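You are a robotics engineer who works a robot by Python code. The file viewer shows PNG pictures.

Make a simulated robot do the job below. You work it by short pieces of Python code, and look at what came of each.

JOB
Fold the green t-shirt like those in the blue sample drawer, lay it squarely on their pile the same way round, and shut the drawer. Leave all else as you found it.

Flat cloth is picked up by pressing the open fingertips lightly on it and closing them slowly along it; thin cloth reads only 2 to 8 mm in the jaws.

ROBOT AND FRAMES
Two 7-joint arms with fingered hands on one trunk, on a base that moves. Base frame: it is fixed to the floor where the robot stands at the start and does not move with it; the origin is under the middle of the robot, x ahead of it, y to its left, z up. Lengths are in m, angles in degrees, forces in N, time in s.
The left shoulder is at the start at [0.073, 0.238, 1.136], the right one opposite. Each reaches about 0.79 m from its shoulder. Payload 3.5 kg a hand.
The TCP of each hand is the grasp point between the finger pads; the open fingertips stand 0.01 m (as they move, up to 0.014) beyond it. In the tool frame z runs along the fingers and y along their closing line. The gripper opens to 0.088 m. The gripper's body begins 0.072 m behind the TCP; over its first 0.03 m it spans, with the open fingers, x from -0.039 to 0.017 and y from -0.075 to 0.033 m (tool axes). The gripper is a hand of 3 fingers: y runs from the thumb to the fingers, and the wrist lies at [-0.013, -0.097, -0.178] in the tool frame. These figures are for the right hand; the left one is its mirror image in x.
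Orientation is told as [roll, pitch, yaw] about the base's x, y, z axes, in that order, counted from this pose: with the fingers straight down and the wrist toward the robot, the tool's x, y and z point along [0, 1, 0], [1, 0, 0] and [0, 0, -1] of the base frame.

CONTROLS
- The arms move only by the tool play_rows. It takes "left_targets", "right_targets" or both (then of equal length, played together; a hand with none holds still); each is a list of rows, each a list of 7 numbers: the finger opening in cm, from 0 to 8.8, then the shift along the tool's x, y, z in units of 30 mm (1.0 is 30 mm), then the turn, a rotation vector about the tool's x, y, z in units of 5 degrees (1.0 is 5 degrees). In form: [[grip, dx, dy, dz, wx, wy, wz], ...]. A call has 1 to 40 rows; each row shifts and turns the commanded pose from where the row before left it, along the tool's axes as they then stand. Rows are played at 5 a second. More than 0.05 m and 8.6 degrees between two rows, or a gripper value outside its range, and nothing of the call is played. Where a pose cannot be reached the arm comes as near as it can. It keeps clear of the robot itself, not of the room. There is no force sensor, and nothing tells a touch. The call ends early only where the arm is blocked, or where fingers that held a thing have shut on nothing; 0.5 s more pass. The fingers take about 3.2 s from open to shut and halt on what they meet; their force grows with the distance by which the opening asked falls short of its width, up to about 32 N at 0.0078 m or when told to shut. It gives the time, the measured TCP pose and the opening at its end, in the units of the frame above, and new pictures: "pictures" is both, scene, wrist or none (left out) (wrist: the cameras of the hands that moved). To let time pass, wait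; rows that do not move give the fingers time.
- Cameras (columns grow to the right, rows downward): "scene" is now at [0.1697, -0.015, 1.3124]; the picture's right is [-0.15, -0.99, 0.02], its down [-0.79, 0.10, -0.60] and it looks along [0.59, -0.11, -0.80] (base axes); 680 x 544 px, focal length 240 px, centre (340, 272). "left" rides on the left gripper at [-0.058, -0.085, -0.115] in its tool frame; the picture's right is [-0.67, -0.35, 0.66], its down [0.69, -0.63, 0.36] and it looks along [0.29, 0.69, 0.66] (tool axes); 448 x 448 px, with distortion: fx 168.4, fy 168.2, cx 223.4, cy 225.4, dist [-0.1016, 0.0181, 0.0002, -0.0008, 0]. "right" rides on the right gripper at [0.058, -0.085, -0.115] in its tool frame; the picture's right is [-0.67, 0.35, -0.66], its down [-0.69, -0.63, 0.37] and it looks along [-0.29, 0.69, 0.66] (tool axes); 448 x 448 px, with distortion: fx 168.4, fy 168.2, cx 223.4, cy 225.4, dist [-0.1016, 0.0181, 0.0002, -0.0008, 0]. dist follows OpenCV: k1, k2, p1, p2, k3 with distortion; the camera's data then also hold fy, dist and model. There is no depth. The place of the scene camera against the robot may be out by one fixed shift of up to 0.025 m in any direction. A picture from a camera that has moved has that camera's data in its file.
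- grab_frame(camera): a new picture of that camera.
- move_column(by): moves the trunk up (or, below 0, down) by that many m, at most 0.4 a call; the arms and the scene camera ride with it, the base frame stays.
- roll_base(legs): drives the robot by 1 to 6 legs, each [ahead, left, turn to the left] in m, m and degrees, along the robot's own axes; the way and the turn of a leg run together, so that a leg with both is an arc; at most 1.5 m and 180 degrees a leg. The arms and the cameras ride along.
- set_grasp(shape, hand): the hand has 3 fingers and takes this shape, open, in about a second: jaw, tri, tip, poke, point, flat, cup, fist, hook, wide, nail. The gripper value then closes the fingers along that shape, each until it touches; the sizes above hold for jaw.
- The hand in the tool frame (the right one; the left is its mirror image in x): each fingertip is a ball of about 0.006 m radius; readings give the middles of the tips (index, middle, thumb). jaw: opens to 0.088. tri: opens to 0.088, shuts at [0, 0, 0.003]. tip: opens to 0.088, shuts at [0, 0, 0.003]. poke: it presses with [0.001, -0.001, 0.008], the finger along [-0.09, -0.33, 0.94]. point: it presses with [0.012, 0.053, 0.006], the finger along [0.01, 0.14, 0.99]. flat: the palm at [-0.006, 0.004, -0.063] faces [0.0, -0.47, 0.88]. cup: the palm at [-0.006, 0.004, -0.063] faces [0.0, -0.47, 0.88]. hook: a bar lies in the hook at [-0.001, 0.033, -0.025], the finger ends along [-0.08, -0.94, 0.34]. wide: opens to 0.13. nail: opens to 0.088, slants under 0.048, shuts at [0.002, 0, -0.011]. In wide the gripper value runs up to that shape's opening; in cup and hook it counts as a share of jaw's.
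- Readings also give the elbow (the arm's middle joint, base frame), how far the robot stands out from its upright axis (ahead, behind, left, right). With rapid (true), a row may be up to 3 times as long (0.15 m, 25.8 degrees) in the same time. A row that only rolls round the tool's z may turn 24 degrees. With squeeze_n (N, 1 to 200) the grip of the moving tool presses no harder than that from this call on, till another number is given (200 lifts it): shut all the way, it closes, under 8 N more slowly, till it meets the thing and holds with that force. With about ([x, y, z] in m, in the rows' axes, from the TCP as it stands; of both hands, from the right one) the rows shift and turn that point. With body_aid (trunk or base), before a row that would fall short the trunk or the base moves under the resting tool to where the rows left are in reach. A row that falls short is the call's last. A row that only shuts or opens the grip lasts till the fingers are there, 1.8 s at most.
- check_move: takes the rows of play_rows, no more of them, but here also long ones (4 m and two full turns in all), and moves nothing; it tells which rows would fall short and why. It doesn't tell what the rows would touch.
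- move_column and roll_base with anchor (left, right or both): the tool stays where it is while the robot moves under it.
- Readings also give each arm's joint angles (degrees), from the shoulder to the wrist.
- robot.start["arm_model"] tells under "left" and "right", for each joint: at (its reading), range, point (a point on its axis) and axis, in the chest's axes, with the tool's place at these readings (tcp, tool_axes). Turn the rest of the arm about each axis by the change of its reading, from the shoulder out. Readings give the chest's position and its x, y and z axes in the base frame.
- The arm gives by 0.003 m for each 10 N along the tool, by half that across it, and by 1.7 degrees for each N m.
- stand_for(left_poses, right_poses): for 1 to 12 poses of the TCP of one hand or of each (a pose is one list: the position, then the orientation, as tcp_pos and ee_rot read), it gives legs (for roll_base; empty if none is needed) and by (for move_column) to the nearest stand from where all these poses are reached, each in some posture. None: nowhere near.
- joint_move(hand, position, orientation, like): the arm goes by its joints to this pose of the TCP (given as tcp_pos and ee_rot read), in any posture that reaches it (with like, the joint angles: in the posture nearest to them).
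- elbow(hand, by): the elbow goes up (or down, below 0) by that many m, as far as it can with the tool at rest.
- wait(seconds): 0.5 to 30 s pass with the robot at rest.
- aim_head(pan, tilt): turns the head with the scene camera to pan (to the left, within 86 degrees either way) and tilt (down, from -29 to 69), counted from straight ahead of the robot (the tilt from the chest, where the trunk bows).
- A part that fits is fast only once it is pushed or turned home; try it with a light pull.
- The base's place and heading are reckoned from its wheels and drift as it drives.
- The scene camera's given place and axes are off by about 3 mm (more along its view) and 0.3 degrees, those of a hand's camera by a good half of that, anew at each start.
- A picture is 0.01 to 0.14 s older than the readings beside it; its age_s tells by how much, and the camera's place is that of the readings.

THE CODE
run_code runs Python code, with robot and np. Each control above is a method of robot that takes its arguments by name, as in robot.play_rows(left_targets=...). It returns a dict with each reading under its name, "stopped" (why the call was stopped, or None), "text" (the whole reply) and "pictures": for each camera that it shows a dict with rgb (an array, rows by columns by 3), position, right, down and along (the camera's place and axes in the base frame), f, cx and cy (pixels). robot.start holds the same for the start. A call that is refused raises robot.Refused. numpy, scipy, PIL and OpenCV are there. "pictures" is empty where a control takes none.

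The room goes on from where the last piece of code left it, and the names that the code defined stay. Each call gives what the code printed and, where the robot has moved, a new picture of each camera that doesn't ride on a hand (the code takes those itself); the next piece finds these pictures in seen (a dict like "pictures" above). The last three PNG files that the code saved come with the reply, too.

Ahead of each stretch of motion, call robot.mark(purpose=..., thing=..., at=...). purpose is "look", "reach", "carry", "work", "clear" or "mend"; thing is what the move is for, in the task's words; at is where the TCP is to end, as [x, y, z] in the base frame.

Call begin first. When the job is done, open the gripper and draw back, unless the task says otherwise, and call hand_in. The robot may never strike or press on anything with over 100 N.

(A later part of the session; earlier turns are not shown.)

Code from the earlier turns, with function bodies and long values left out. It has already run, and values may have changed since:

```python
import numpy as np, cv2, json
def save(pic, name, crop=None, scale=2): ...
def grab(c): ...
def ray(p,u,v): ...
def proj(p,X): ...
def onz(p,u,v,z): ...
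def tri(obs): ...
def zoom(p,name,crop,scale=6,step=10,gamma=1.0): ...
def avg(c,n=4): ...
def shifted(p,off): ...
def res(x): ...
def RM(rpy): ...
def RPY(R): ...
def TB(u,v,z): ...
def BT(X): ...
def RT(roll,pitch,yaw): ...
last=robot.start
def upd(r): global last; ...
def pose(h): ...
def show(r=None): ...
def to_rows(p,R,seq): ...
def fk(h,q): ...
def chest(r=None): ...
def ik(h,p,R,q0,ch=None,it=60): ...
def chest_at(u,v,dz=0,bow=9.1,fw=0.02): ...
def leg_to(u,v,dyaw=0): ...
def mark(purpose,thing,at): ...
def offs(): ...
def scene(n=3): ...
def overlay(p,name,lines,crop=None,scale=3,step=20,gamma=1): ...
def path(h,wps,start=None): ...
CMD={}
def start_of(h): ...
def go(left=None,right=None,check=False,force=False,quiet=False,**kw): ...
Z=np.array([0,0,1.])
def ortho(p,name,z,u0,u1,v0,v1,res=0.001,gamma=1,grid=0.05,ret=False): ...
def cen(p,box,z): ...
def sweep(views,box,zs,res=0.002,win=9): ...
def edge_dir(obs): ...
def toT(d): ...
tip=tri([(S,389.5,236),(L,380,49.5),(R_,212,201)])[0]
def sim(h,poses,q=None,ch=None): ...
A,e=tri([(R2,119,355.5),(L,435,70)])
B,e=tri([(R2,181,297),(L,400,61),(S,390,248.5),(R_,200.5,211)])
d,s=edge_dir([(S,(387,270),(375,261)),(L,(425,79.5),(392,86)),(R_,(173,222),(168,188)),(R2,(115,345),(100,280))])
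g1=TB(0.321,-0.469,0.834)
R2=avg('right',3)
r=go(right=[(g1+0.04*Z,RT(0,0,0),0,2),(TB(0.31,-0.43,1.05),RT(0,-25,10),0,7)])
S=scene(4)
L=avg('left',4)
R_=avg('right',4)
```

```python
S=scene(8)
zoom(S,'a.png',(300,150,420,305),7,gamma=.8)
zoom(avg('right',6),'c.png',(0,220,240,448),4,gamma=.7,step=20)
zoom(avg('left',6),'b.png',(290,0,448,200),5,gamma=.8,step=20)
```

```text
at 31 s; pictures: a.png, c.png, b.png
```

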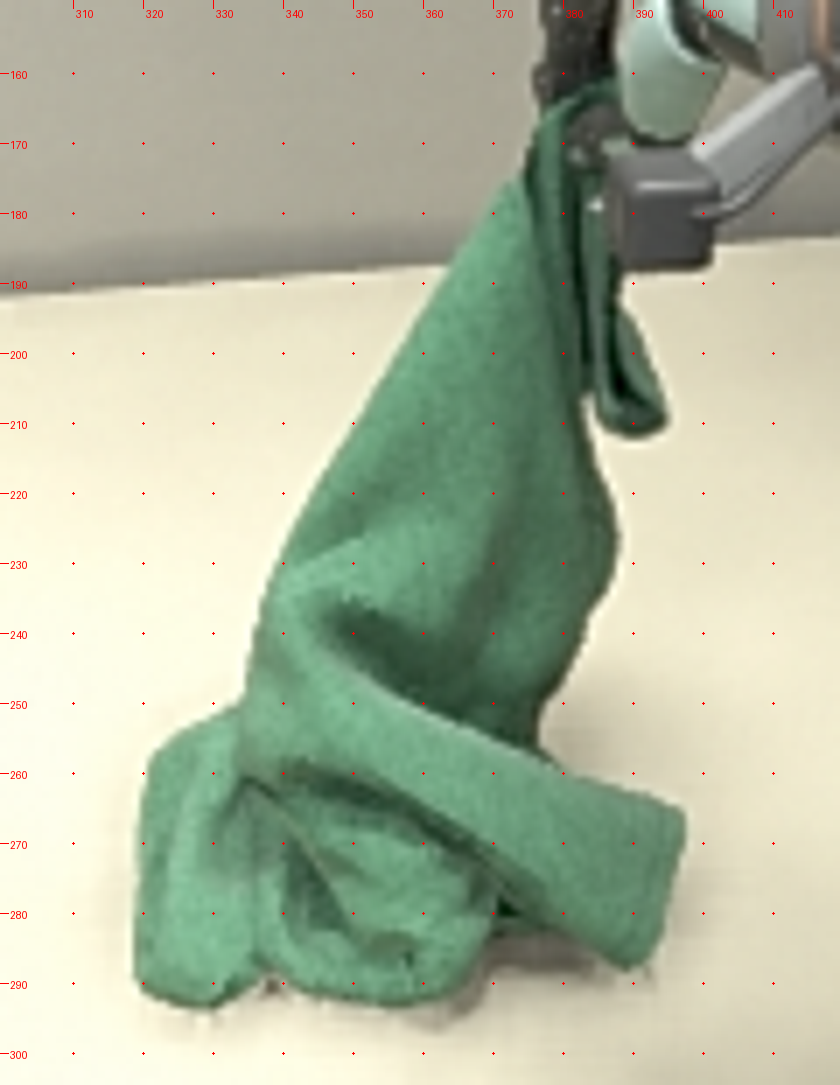

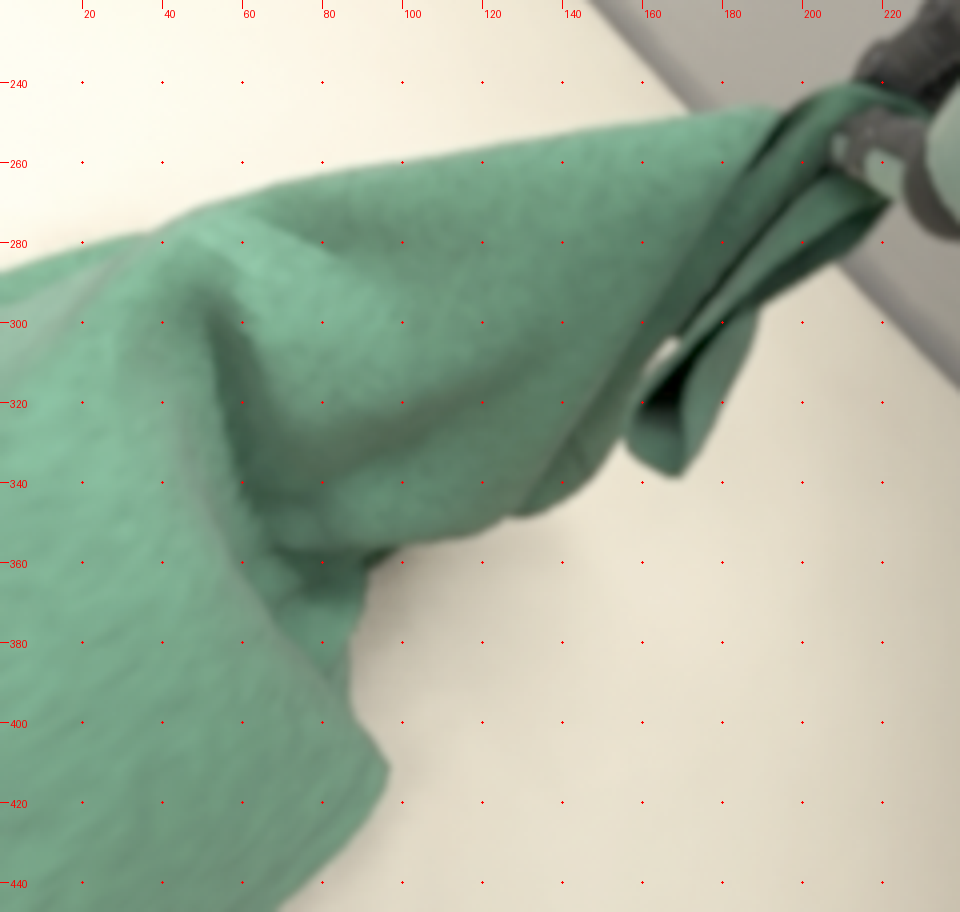

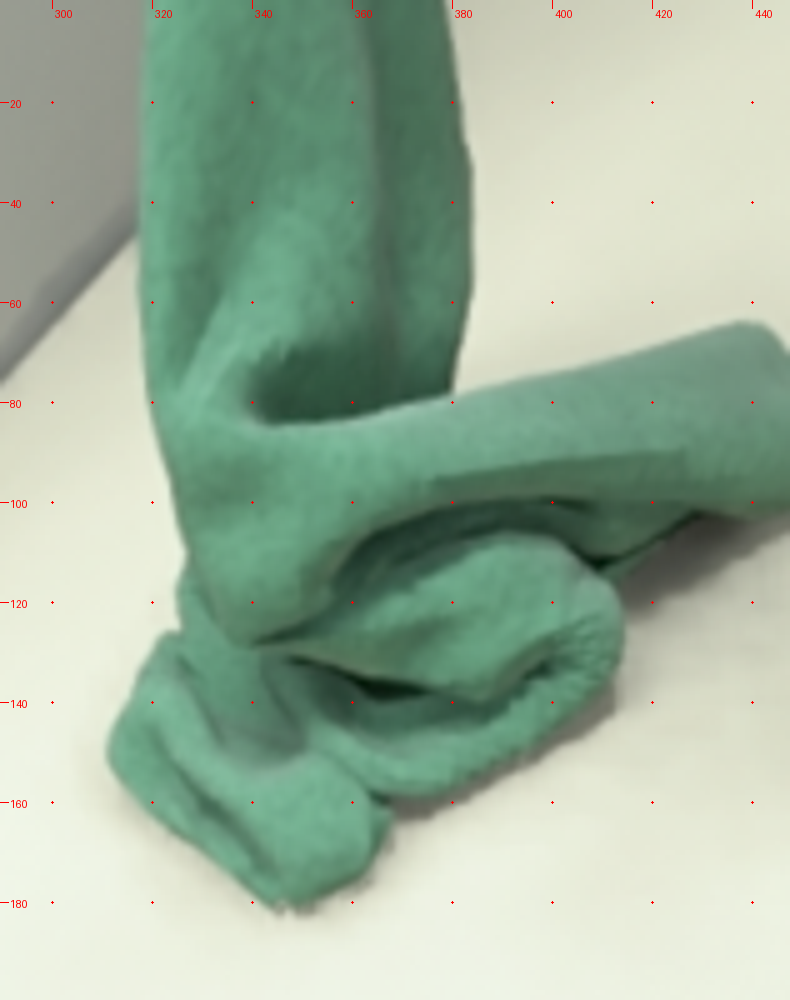

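```python
sim('right',[(TB(0.29,-0.39,1.13),RT(0,-40,15)),(TB(0.27,-0.35,1.21),RT(0,-55,20))])
mark('work','green t-shirt',TB(0.27,-0.35,1.41))
r=go(right=[(TB(0.27,-0.35,1.21),RT(0,-55,20),0,6)],quiet=True)
if r and not r['stopped']:
    r=upd(robot.move_column(by=0.2));CMD.clear();show()
S=scene(6);L=avg('left',4);R_=avg('right',4)
zoom(S,'a.png',(260,130,460,370),4,gamma=.8,step=20)
save(L,'b.png');save(R_,'c.png')
```

```text
right [ 0.29 -0.39  1.13] [ 118   72  -99  124 -162   62  -96] err 0.052 elbow [-0.01 -0.7   1.28]
right [ 0.27 -0.35  1.21] [ 132   71 -106  130 -162   68  -83] err 0.114 elbow [-0.03 -0.68  1.32]
right_targets 6 max step 0.031 5.3
right hand would fall short: row 2, 3, 4, 5, 6 (row 2: joint 5 at its end (1 is at the shoulder); short by 0.028 m and 5.0 degrees; another posture of the arm reaches the last pose; with body_aid the robot looks for a place from which the rows are in reach)
right fingertips at the last pose, as now bent (base frame): [[0.928, -0.361, 1.215], [0.927, -0.373, 1.214], [0.921, -0.366, 1.211]]
NOT PLAYED
at 31 s; pictures: scene, a.png, b.png, c.png
```

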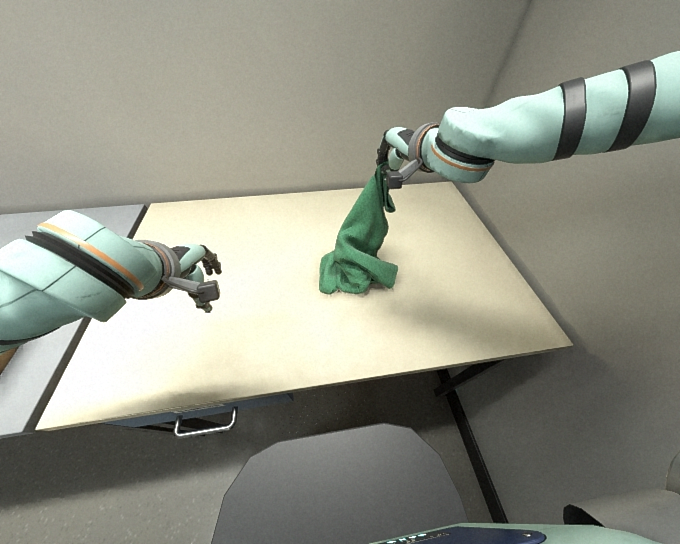

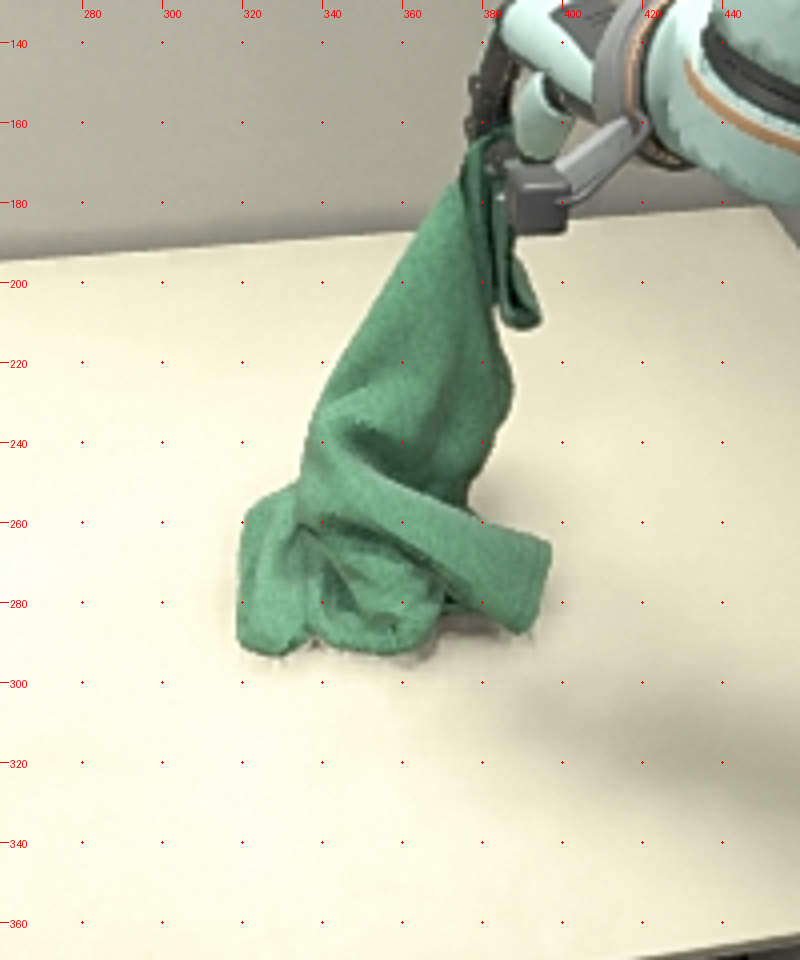

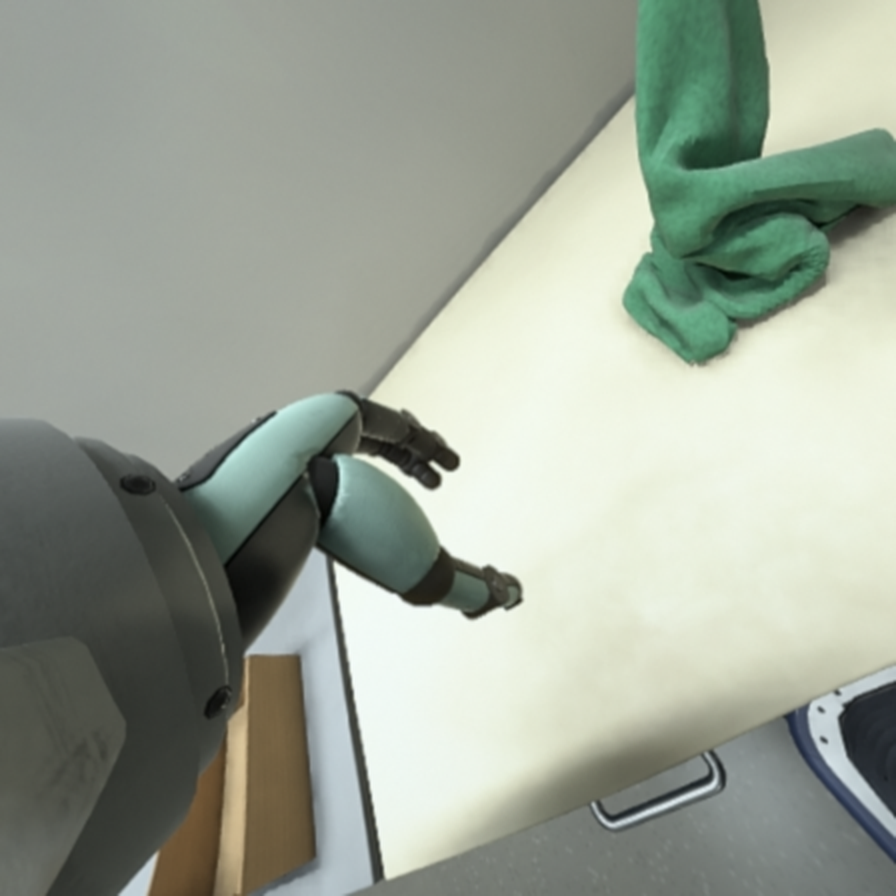

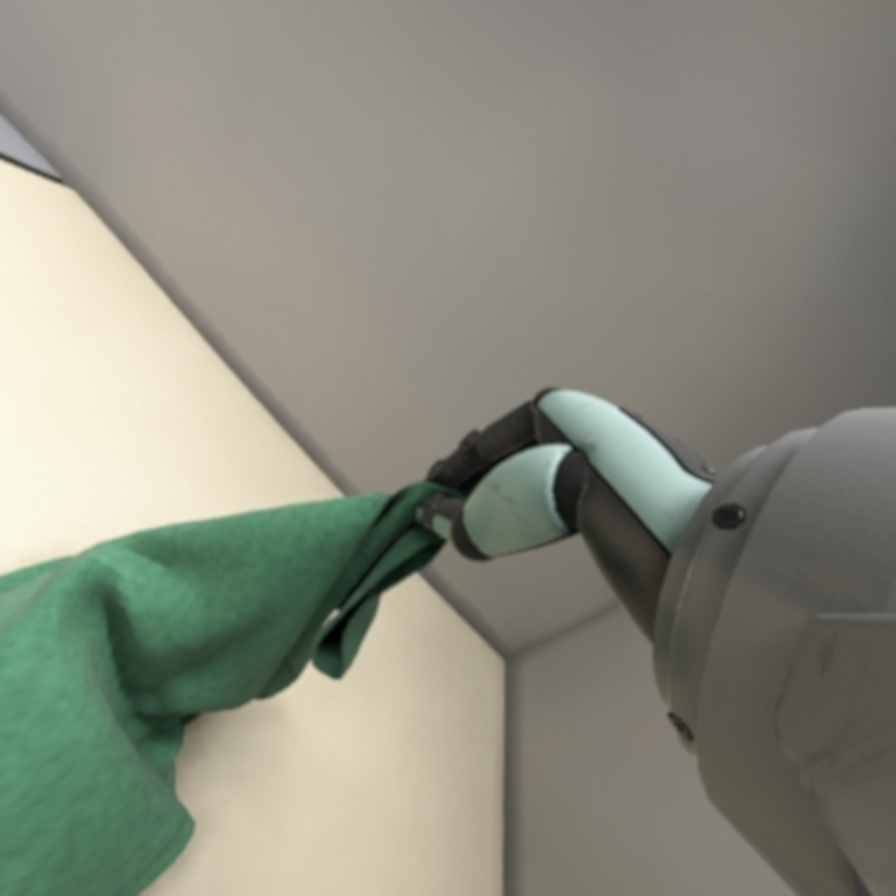

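```python
for pit,yaw in ((-25,20),(-15,15),(-10,25),(-25,35)):
    print(pit,yaw)
    sim('right',[(TB(0.29,-0.40,1.13),RT(0,(pit-25)/2,(yaw+10)/2)),(TB(0.27,-0.36,1.21),RT(0,pit,yaw))])
    go(right=[(TB(0.27,-0.36,1.21),RT(0,pit,yaw),0,6)],check=True)
```

```text
-25 20
right [ 0.29 -0.4   1.13] [ 132   70 -111  116 -141   49 -108] err 0.000 elbow [-0.03 -0.68  1.32]
right [ 0.27 -0.36  1.21] [ 143   68 -109  110 -121   48 -122] err 0.000 elbow [-0.04 -0.66  1.36]
right_targets 6 max step 0.03 1.7
every row is in reach
right fingertips at the last pose, as now bent (base frame): [[0.928, -0.371, 1.21], [0.926, -0.383, 1.211], [0.92, -0.376, 1.211]]
-15 15
right [ 0.29 -0.4   1.13] [ 135   68 -113  112 -131   51 -114] err 0.000 elbow [-0.02 -0.67  1.33]
right [ 0.27 -0.36  1.21] [ 145   62 -110  102 -106   57 -135] err 0.000 elbow [-0.04 -0.63  1.37]
right_targets 6 max step 0.03 1.9
every row is in reach
right fingertips at the last pose, as now bent (base frame): [[0.929, -0.372, 1.209], [0.926, -0.384, 1.21], [0.92, -0.376, 1.211]]
-10 25
right [ 0.29 -0.4   1.13] [ 136   68 -114  110 -121   45 -123] err 0.000 elbow [-0.03 -0.67  1.33]
right [ 0.27 -0.36  1.21] [ 144   62 -110   96  -89   54 -156] err 0.000 elbow [-0.03 -0.64  1.37]
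right_targets 6 max step 0.03 3.5
every row is in reach
right fingertips at the last pose, as now bent (base frame): [[0.927, -0.37, 1.208], [0.927, -0.383, 1.209], [0.919, -0.376, 1.21]]
-25 35
right [ 0.29 -0.4   1.13] [ 132   72 -113  114 -135   38 -113] err 0.000 elbow [-0.03 -0.69  1.32]
right [ 0.27 -0.36  1.21] [ 143   71 -114  107  -95   30 -146] err 0.000 elbow [-0.05 -0.67  1.35]
right_targets 6 max step 0.03 4.2
every row is in reach
right fingertips at the last pose, as now bent (base frame): [[0.926, -0.369, 1.21], [0.927, -0.382, 1.211], [0.919, -0.377, 1.211]]
at 31 s; pictures: scene
```

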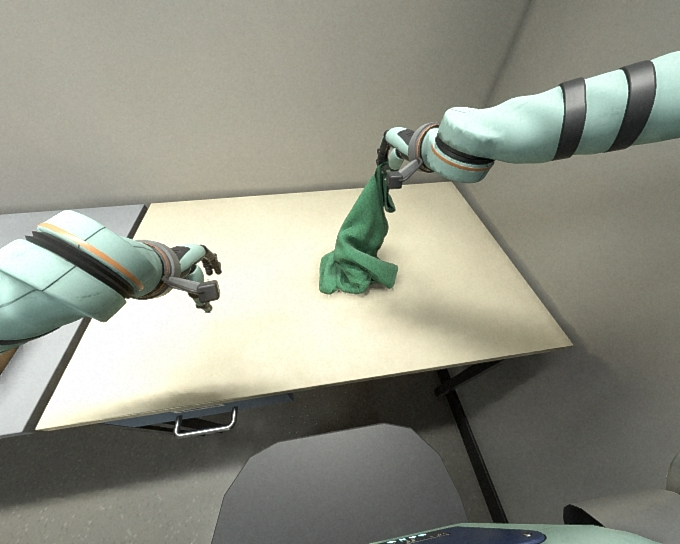

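```python
mark('work','green t-shirt',TB(0.27,-0.36,1.33))
r=go(right=[(TB(0.27,-0.36,1.21),RT(0,-25,20),0,6)],quiet=True)
if r and not r['stopped']:
    r=upd(robot.move_column(by=0.12));CMD.clear();show()
S=scene(6);L=avg('left',4);R_=avg('right',4)
zoom(S,'a.png',(260,90,460,370),4,gamma=.8,step=20)
save(L,'b.png');save(R_,'c.png')
```

```text
right_targets 6 max step 0.03 1.7
{"right joints allow a turn about the tool's z of": [320.0, -20.0]}
t 34.8 stopped: None
left T [ 0.1238 -0.1007  1.0907] [0.2 0.1 0.7] gap 0.0612 elbow [-0.04  0.19  1.26] q [68.9, 67.9, -60.3, 135.9, 86.4, -104.8, 116.3]
right T [ 0.2699 -0.3595  1.3293] [ -0.2 -25.1  20.1] gap 0.0007 elbow [-0.04 -0.67  1.44] q [117.8, 64.7, -88.4, 104.2, -126.3, 57.0, -132.9]
base [-0.287 -0.277  0.   ] 0.3 chest [-0.301 -0.274  1.257] bow 2.5 [-0.332, 0.122] [0.59, 0.26, 0.52, 0.46]
at 38 s; pictures: scene, a.png, b.png, c.png
```

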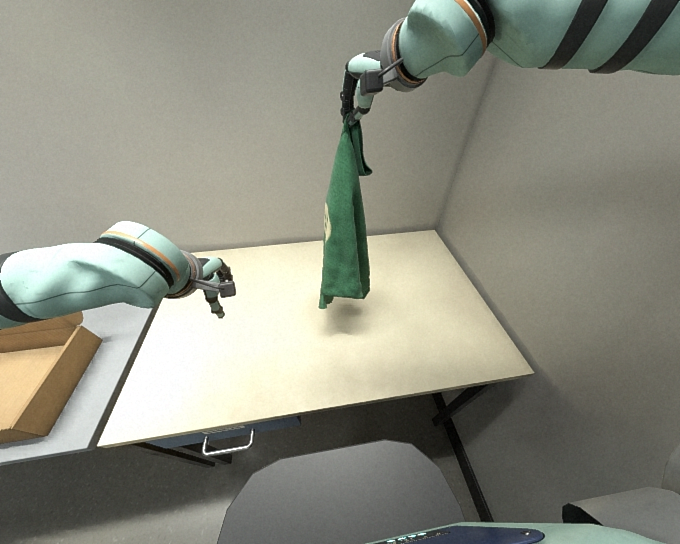

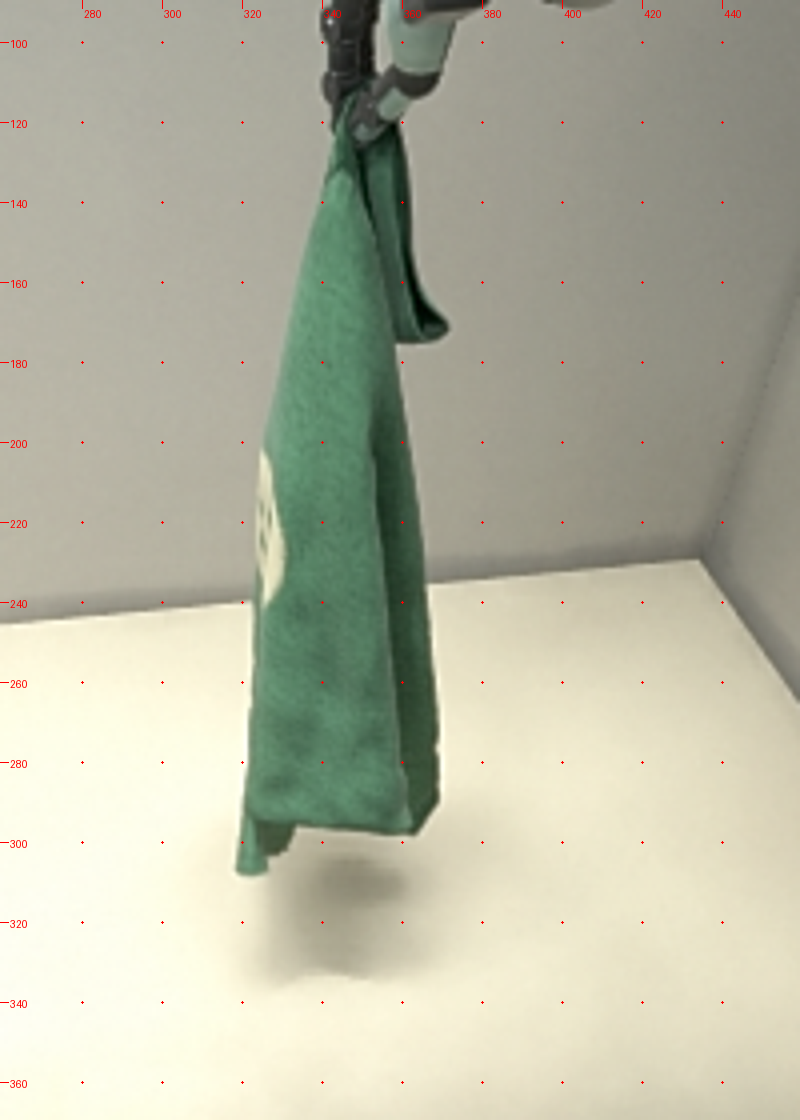

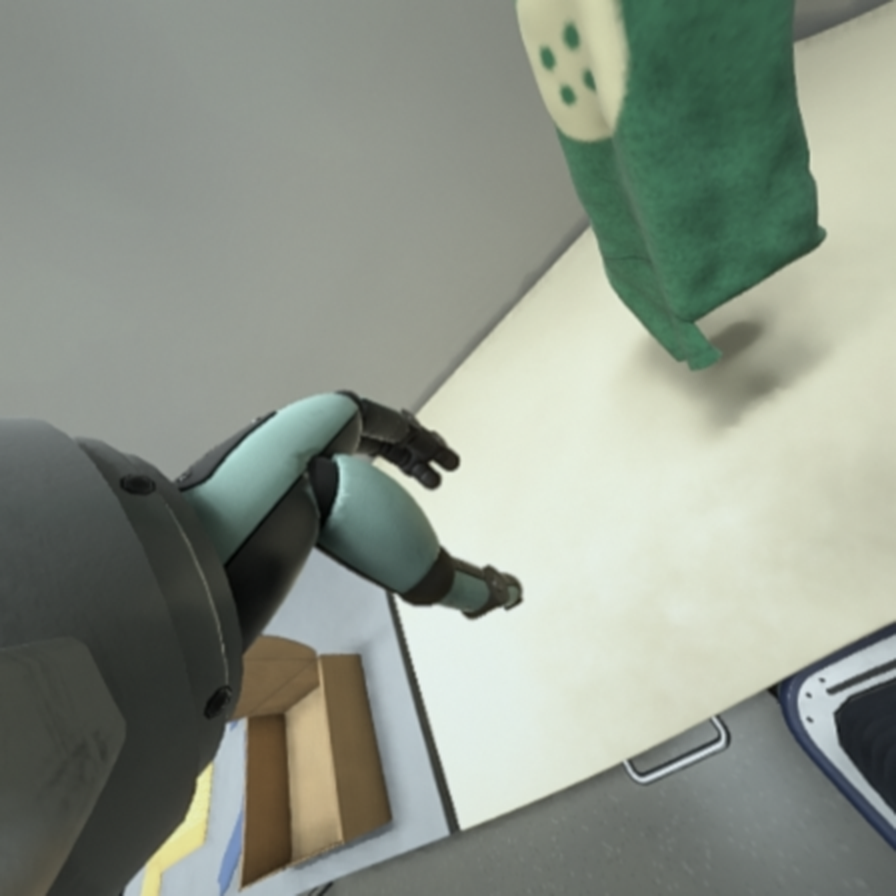

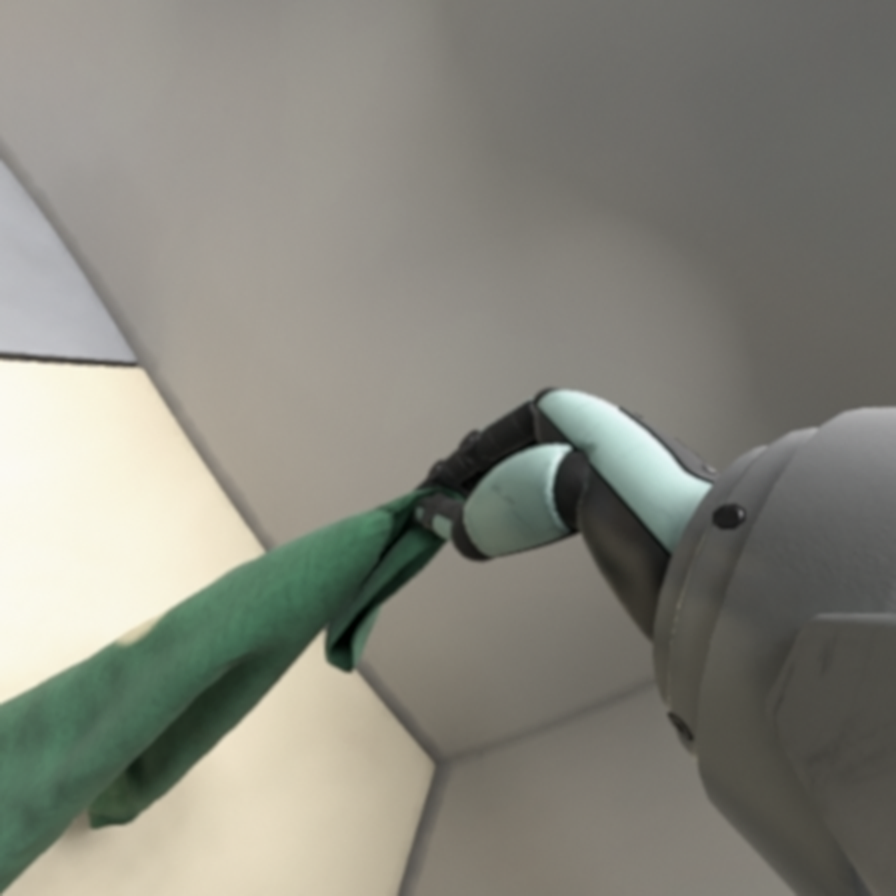

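```python
S=scene(10);L=avg('left',10);R_=avg('right',10)
zoom(S,'a.png',(305,250,385,330),12,gamma=.7)
zoom(L,'b.png',(270,40,430,200),6,gamma=.7)
zoom(R_,'c.png',(0,290,160,448),6,gamma=.7)
for k,obs in {'A':[(S,362,297.5),(L,412.5,117)],'fold':[(S,321.5,293),(L,346,160)],'low':[(S,322,307.5),(L,352,184)],'print':[(S,325,221),(L,284,33)]}.items():
    X,e=tri(obs);print(k,BT(X),e,np.linalg.norm(X-pose('right')[0]),proj(R_,X))
X,e=tri([(S,368.5,290),(R_,46,413)]);print(BT(X),e)
X,e=tri([(S,322,307.5),(R_,46,413)]);print(BT(X),e)
```

```text
A [ 0.1891 -0.3845  0.9517] [0.0006, 0.0006] 0.38691011173109613 [[-24.7938 465.6639]]
fold [ 0.2039 -0.2817  0.9682] [0.002, 0.002] 0.3752960091695056 [[-29.0389 367.7805]]
low [ 0.2    -0.2791  0.9096] [0.003, 0.003] 0.4330241656661701 [[-52.6275 386.3499]]
print [ 0.2753 -0.3063  1.1328] [0.0028, 0.0028] 0.20363444060921834 [[ 91.4239 298.9594]]
[ 0.2343 -0.4084  0.9252] [0.0063, 0.0063]
[ 0.2272 -0.3423  0.9022] [0.0635, 0.0635]
at 38 s; pictures: a.png, b.png, c.png
```

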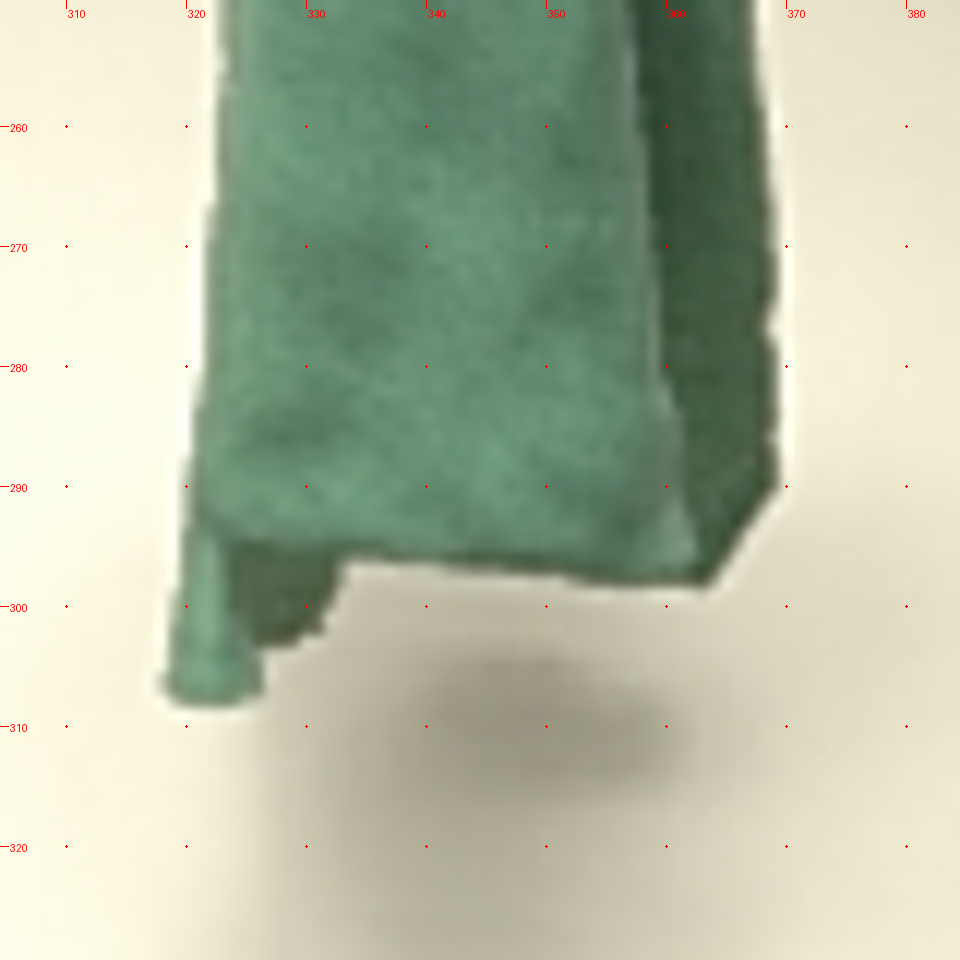

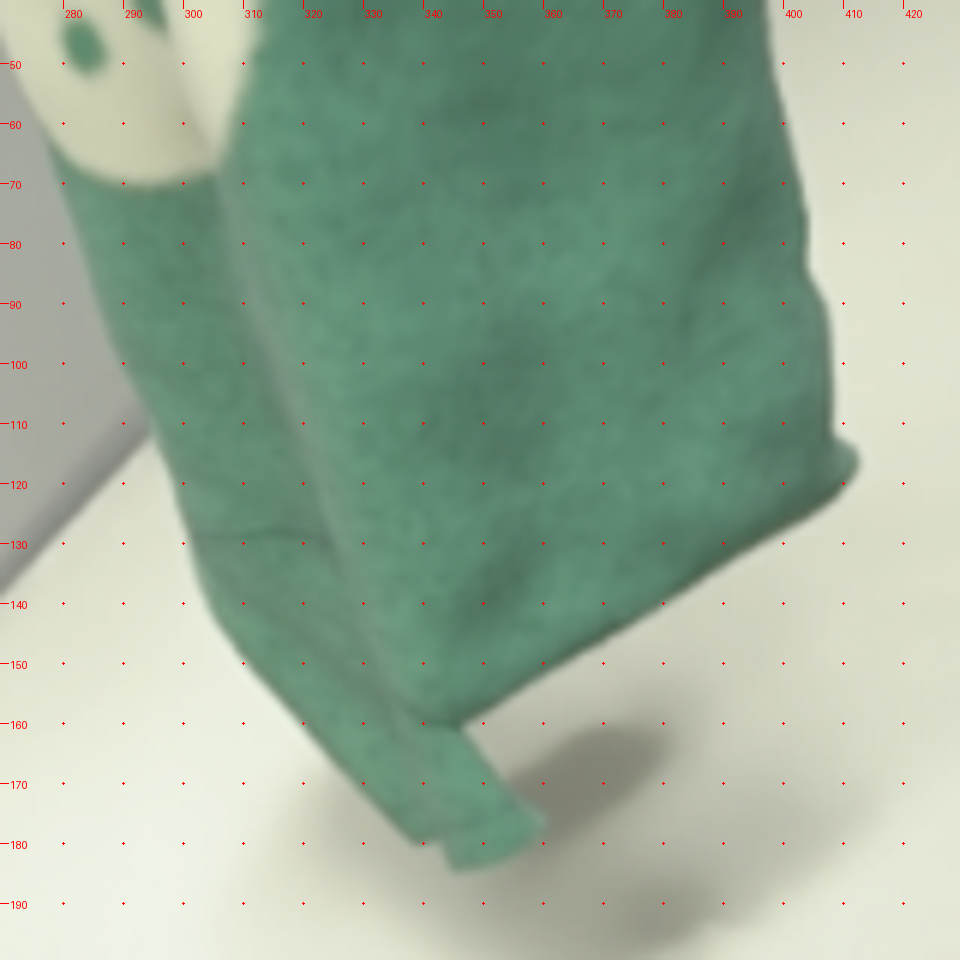

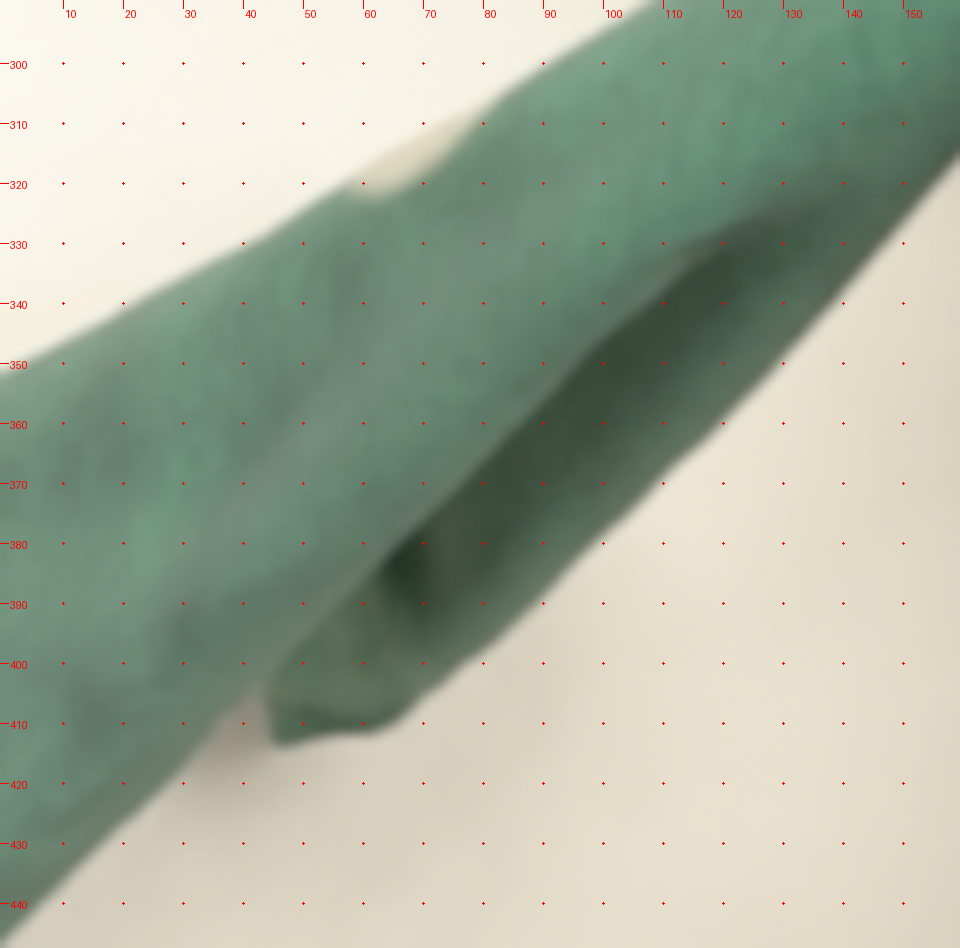

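```python
gs=TB(0.22,-0.29,0.925)
for rpy in ((-60,0,0),(-50,-15,0),(-45,0,-20),(0,-50,-70)):
    Rg=RT(*rpy);print(rpy,toT(Rg[:,2]).round(2),toT(Rg[:,1]).round(2))
    p0,R0_=pose('left')
    seq=path('left',[(gs-0.07*Rg[:,2],Rg,7,8),(gs,Rg,7,3),(TB(0.3,-0.07,1.15),Rg,7,6)])
    q=last['left_joint angles']
    for i,(p,R,g) in enumerate(seq):
        q,e,el=ik('left',p,R,q)
        if i in (7,10,16):print(q.round(),round(e,3),BT(el).round(2))
    go(left=seq,check=True)
```

```text
(-60, 0, 0) [ 0.   -0.87 -0.5 ] [1. 0. 0.]
[ 37.  43. -53.  95.  55. -21.  80.] 0.0 [-0.08  0.13  1.08]
[ 36.  30. -51.  87.  47. -23.  80.] 0.0 [-0.07  0.08  1.04]
[ 56.  66. -48.  85. 129. -38.  39.] 0.0 [-0.06  0.2   1.22]
left_targets 17 max step 0.097 7.5
every row is in reach
left fingertips at the last pose, as now bent (base frame): [[1.035, -0.11, 1.154], [1.036, -0.102, 1.142], [0.964, -0.094, 1.15]]
(-50, -15, 0) [ 0.17 -0.77 -0.62] [0.97 0.   0.26]
[ 33.  41. -50. 104.  22. -28.  96.] 0.0 [-0.09  0.13  1.06]
[ 33.  28. -51.  91.  14. -25.  94.] 0.0 [-0.09  0.07  1.03]
[  98.   74. -114.   94.   56.   14.   92.] 0.0 [-0.05  0.18  1.35]
left_targets 17 max step 0.097 6.5
every row is in reach
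left fingertips at the last pose, as now bent (base frame): [[1.034, -0.11, 1.162], [1.037, -0.101, 1.152], [0.966, -0.094, 1.14]]
(-45, 0, -20) [-0.24 -0.66 -0.71] [ 0.94 -0.34  0.  ]
[ 48.  38. -50.  83.  95. -44.  40.] 0.0 [-0.03  0.1   1.11]
[ 46.  30. -53.  79.  86. -38.  41.] 0.0 [-0.03  0.07  1.08]
[ 62.  55. -38.  68. 133. -74.  30.] 0.0 [-0.02  0.15  1.21]
left_targets 17 max step 0.097 6.2
every row is in reach
left fingertips at the last pose, as now bent (base frame): [[1.029, -0.122, 1.152], [1.033, -0.112, 1.143], [0.968, -0.082, 1.149]]
(0, -50, -70) [ 0.26 -0.72 -0.64] [ 0.22 -0.6   0.77]
[ 49.  47. -72.  86.   9.  31.  36.] 0.0 [-0.04  0.14  1.13]
[ 50.  34. -73.  70.   6.  34.  33.] 0.0 [-0.02  0.08  1.09]
[ 74.  64. -82.  67.  -2.  63.  56.] 0.0 [-0.03  0.17  1.26]
left_targets 17 max step 0.096 10.6
every row is in reach
left fingertips at the last pose, as now bent (base frame): [[1.0, -0.125, 1.176], [1.014, -0.121, 1.176], [0.997, -0.077, 1.121]]
at 38 s; pictures: scene
```

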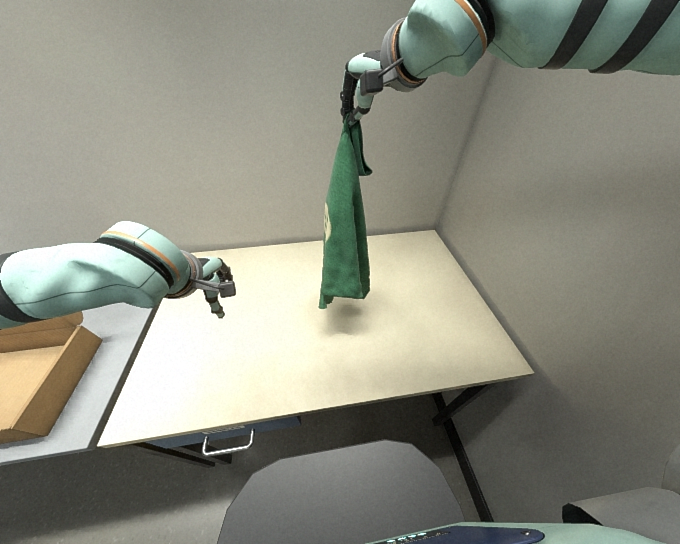

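```python
Rg=RT(-60,0,0)
mark('reach','green t-shirt sleeve',gs)
r=go(left=[(gs-0.09*Rg[:,2],Rg,7.5,9)])
Lp=L;S=scene(8);L=avg('left',8)
overlay(L,'a.png',[[gs]],(100,0,448,400),3,gamma=.7)
overlay(S,'b.png',[[gs]],(250,240,390,340),7,gamma=.7,step=10)
```

```text
left_targets 9 max step 0.021 6.7
{"left joints allow a turn about the tool's z of": [120.0, -130.0]}
t 40.4 stopped: None
left T [ 0.2203 -0.2117  0.9714] [-60.2  -0.3  -0.2] gap 0.0752 elbow [-0.08  0.15  1.1 ] q [37.9, 47.3, -53.0, 98.2, 57.7, -19.7, 79.8]
right T [ 0.2695 -0.3597  1.3306] [ -0.2 -25.2  20.2] gap 0.0007 elbow [-0.04 -0.67  1.44] q [118.0, 64.8, -88.4, 104.3, -126.2, 57.1, -132.9]
base [-0.287 -0.277  0.   ] 0.3 chest [-0.3   -0.274  1.257] bow 2.5 [-0.332, 0.122] [0.59, 0.26, 0.5, 0.46]
at 41 s; pictures: scene, a.png, b.png
```

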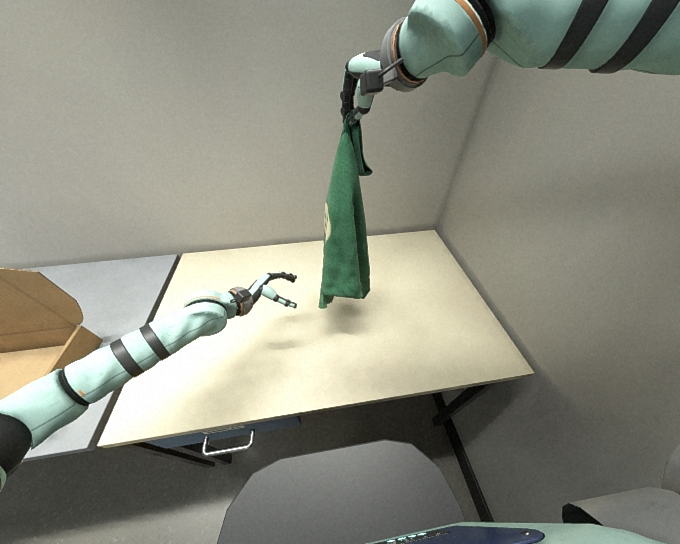

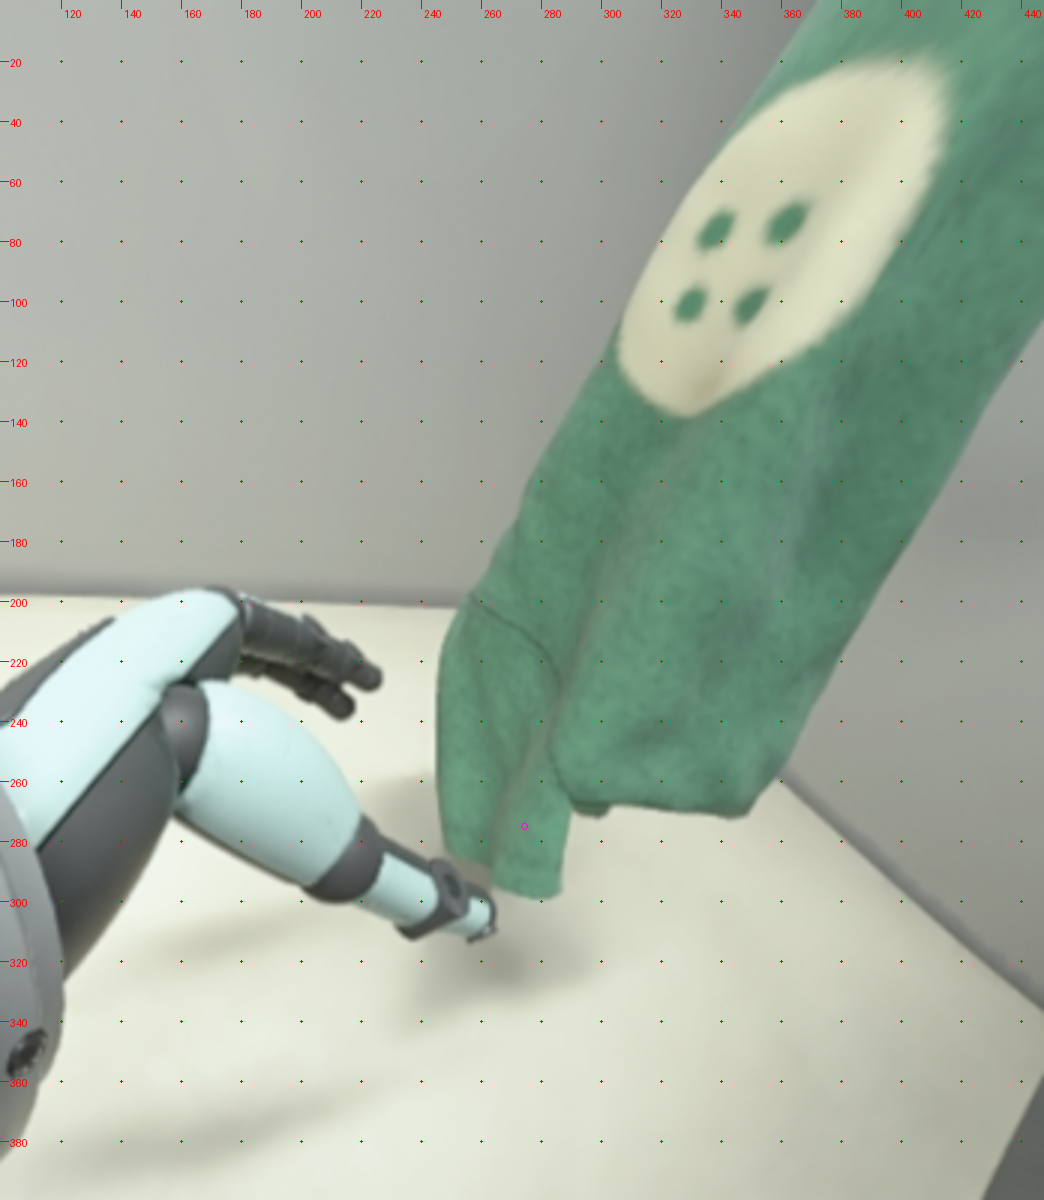

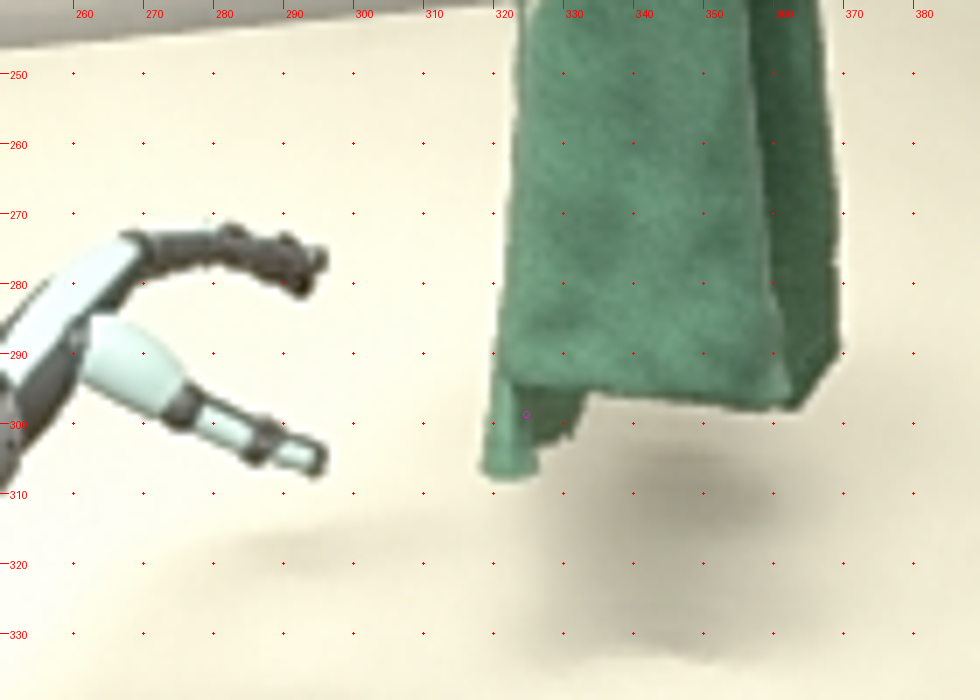

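```python
G=pose('right')[0]
for k,obs in {'seam far':[(L,257,199),(Lp,302,129)],'tip a':[(L,286,298),(Lp,359,176),(S,326.5,307)],'tip b':[(L,264,295),(Lp,345,184.5),(S,318,307)],'tip c':[(L,249,286),(Lp,338.5,180)],
  'bend':[(L,247,213),(Lp,305,142)],'fold':[(L,291,268),(Lp,345,160.5),(S,323,294)],'A':[(L,347,271),(Lp,411,120),(S,362,297.5)],'print':[(L,344,88),(Lp,284,33)],'behind':[(L,298,271),(S,330,302.5)]}.items():
    X,e=tri(obs);print(k,BT(X),e,np.linalg.norm(X-G).round(3))
zoom(L,'a.png',(225,170,365,320),8,gamma=.9)
```

```text
seam far [ 0.3118 -0.2932  0.9809] [0.0015, 0.0015] 0.359
tip a [ 0.1923 -0.2905  0.921 ] [0.003, 0.0009, 0.0027] 0.423
tip b [ 0.204  -0.2695  0.9122] [0.0004, 0.0003, 0.0006] 0.433
tip c [ 0.242  -0.2849  0.8715] [0.0017, 0.0017] 0.466
bend [ 0.3097 -0.2853  0.9556] [0.003, 0.003] 0.384
fold [ 0.2075 -0.2848  0.9592] [0.0024, 0.0012, 0.002] 0.384
A [ 0.188  -0.3831  0.9507] [0.0015, 0.0022, 0.0025] 0.389
print [ 0.2758 -0.3094  1.1297] [0.0006, 0.0006] 0.207
behind [ 0.1999 -0.3024  0.9442] [0.0069, 0.0069] 0.397
at 41 s; pictures: a.png
```

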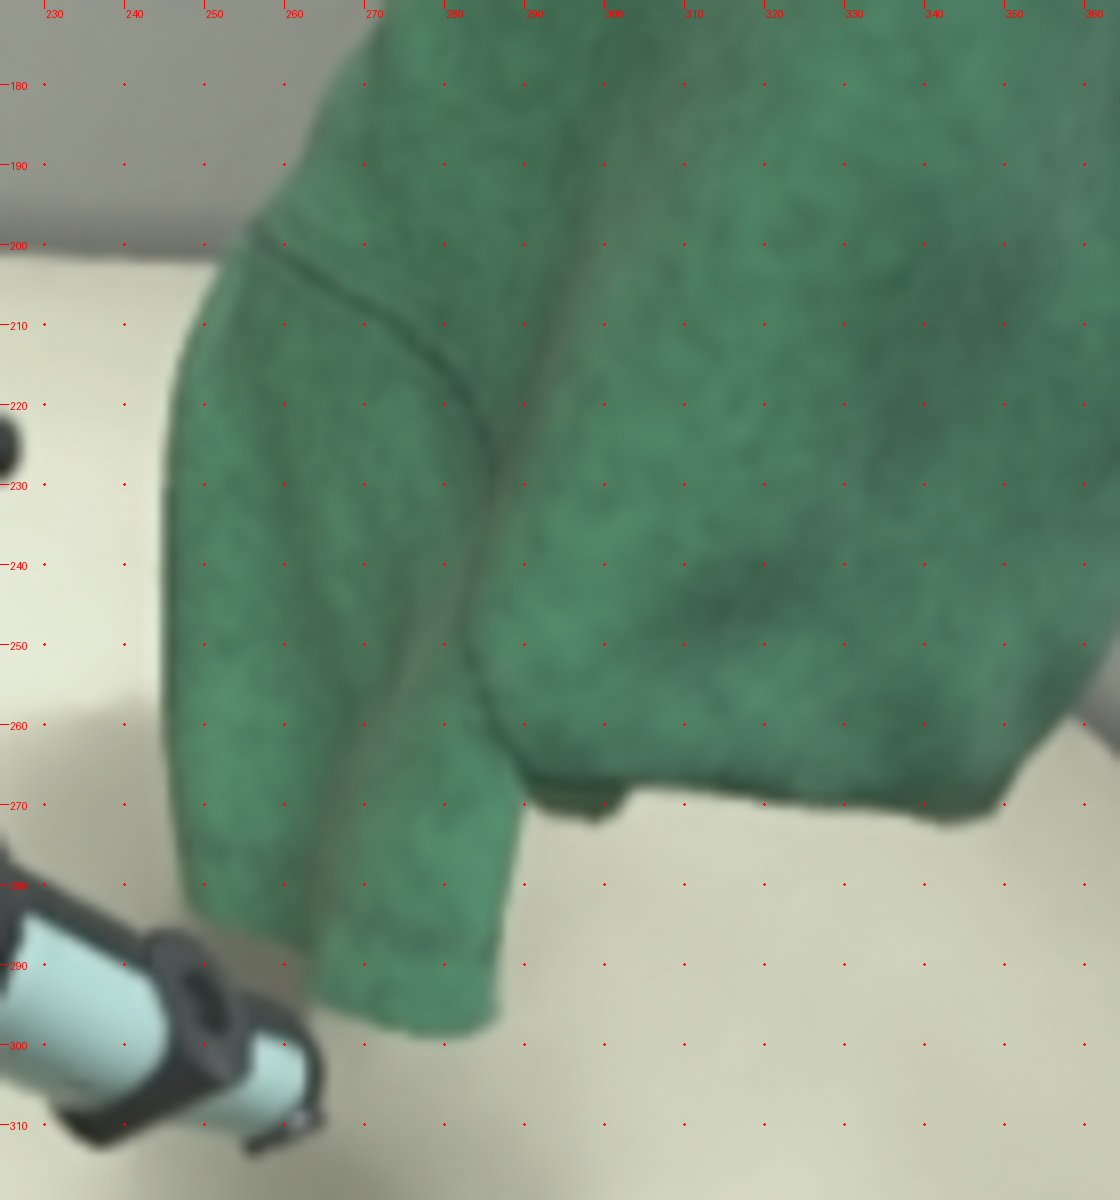

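```python
gs=TB(0.235,-0.290,0.912)
mark('reach','green t-shirt sleeve',gs)
r=go(left=[(gs-0.045*Rg[:,2],Rg,8.8,3),(gs,Rg,8.8,3),(gs,Rg,0,1),(gs,Rg,0,1)])
if r['left_finger_gap']>0.012:
    r=upd(robot.wait(seconds=1.0))
print(r['left_finger_gap'],r['left_fingertips'])
S=scene(4);L=avg('left',4)
overlay(L,'a.png',[[gs]],(150,120,400,370),4,gamma=.7)
overlay(S,'b.png',[[gs]],(250,240,390,340),7,gamma=.7,step=10)
```

```text
left_targets 8 max step 0.02 0.0
{"left joints allow a turn about the tool's z of": [70.0, -110.0]}
t 46.2 stopped: None
left T [ 0.2353 -0.2906  0.9139] [-60.1  -0.4  -0.1] gap 0.0 elbow [-0.06  0.07  1.05] q [37.9, 29.1, -53.3, 82.2, 49.3, -18.5, 76.5]
right T [ 0.269  -0.3601  1.3307] [ -0.2 -25.2  20.1] gap 0.0007 elbow [-0.04 -0.67  1.44] q [118.0, 64.8, -88.4, 104.3, -126.2, 57.1, -132.9]
base [-0.287 -0.277  0.   ] 0.3 chest [-0.301 -0.274  1.257] bow 2.5 [-0.332, 0.122] [0.58, 0.26, 0.42, 0.46]
0.0 [[-0.0068, 0.0015, 0.0034], [0.0091, -0.0021, 0.003], [-0.0011, -0.0079, 0.0033]]
at 47 s; pictures: scene, a.png, b.png
```

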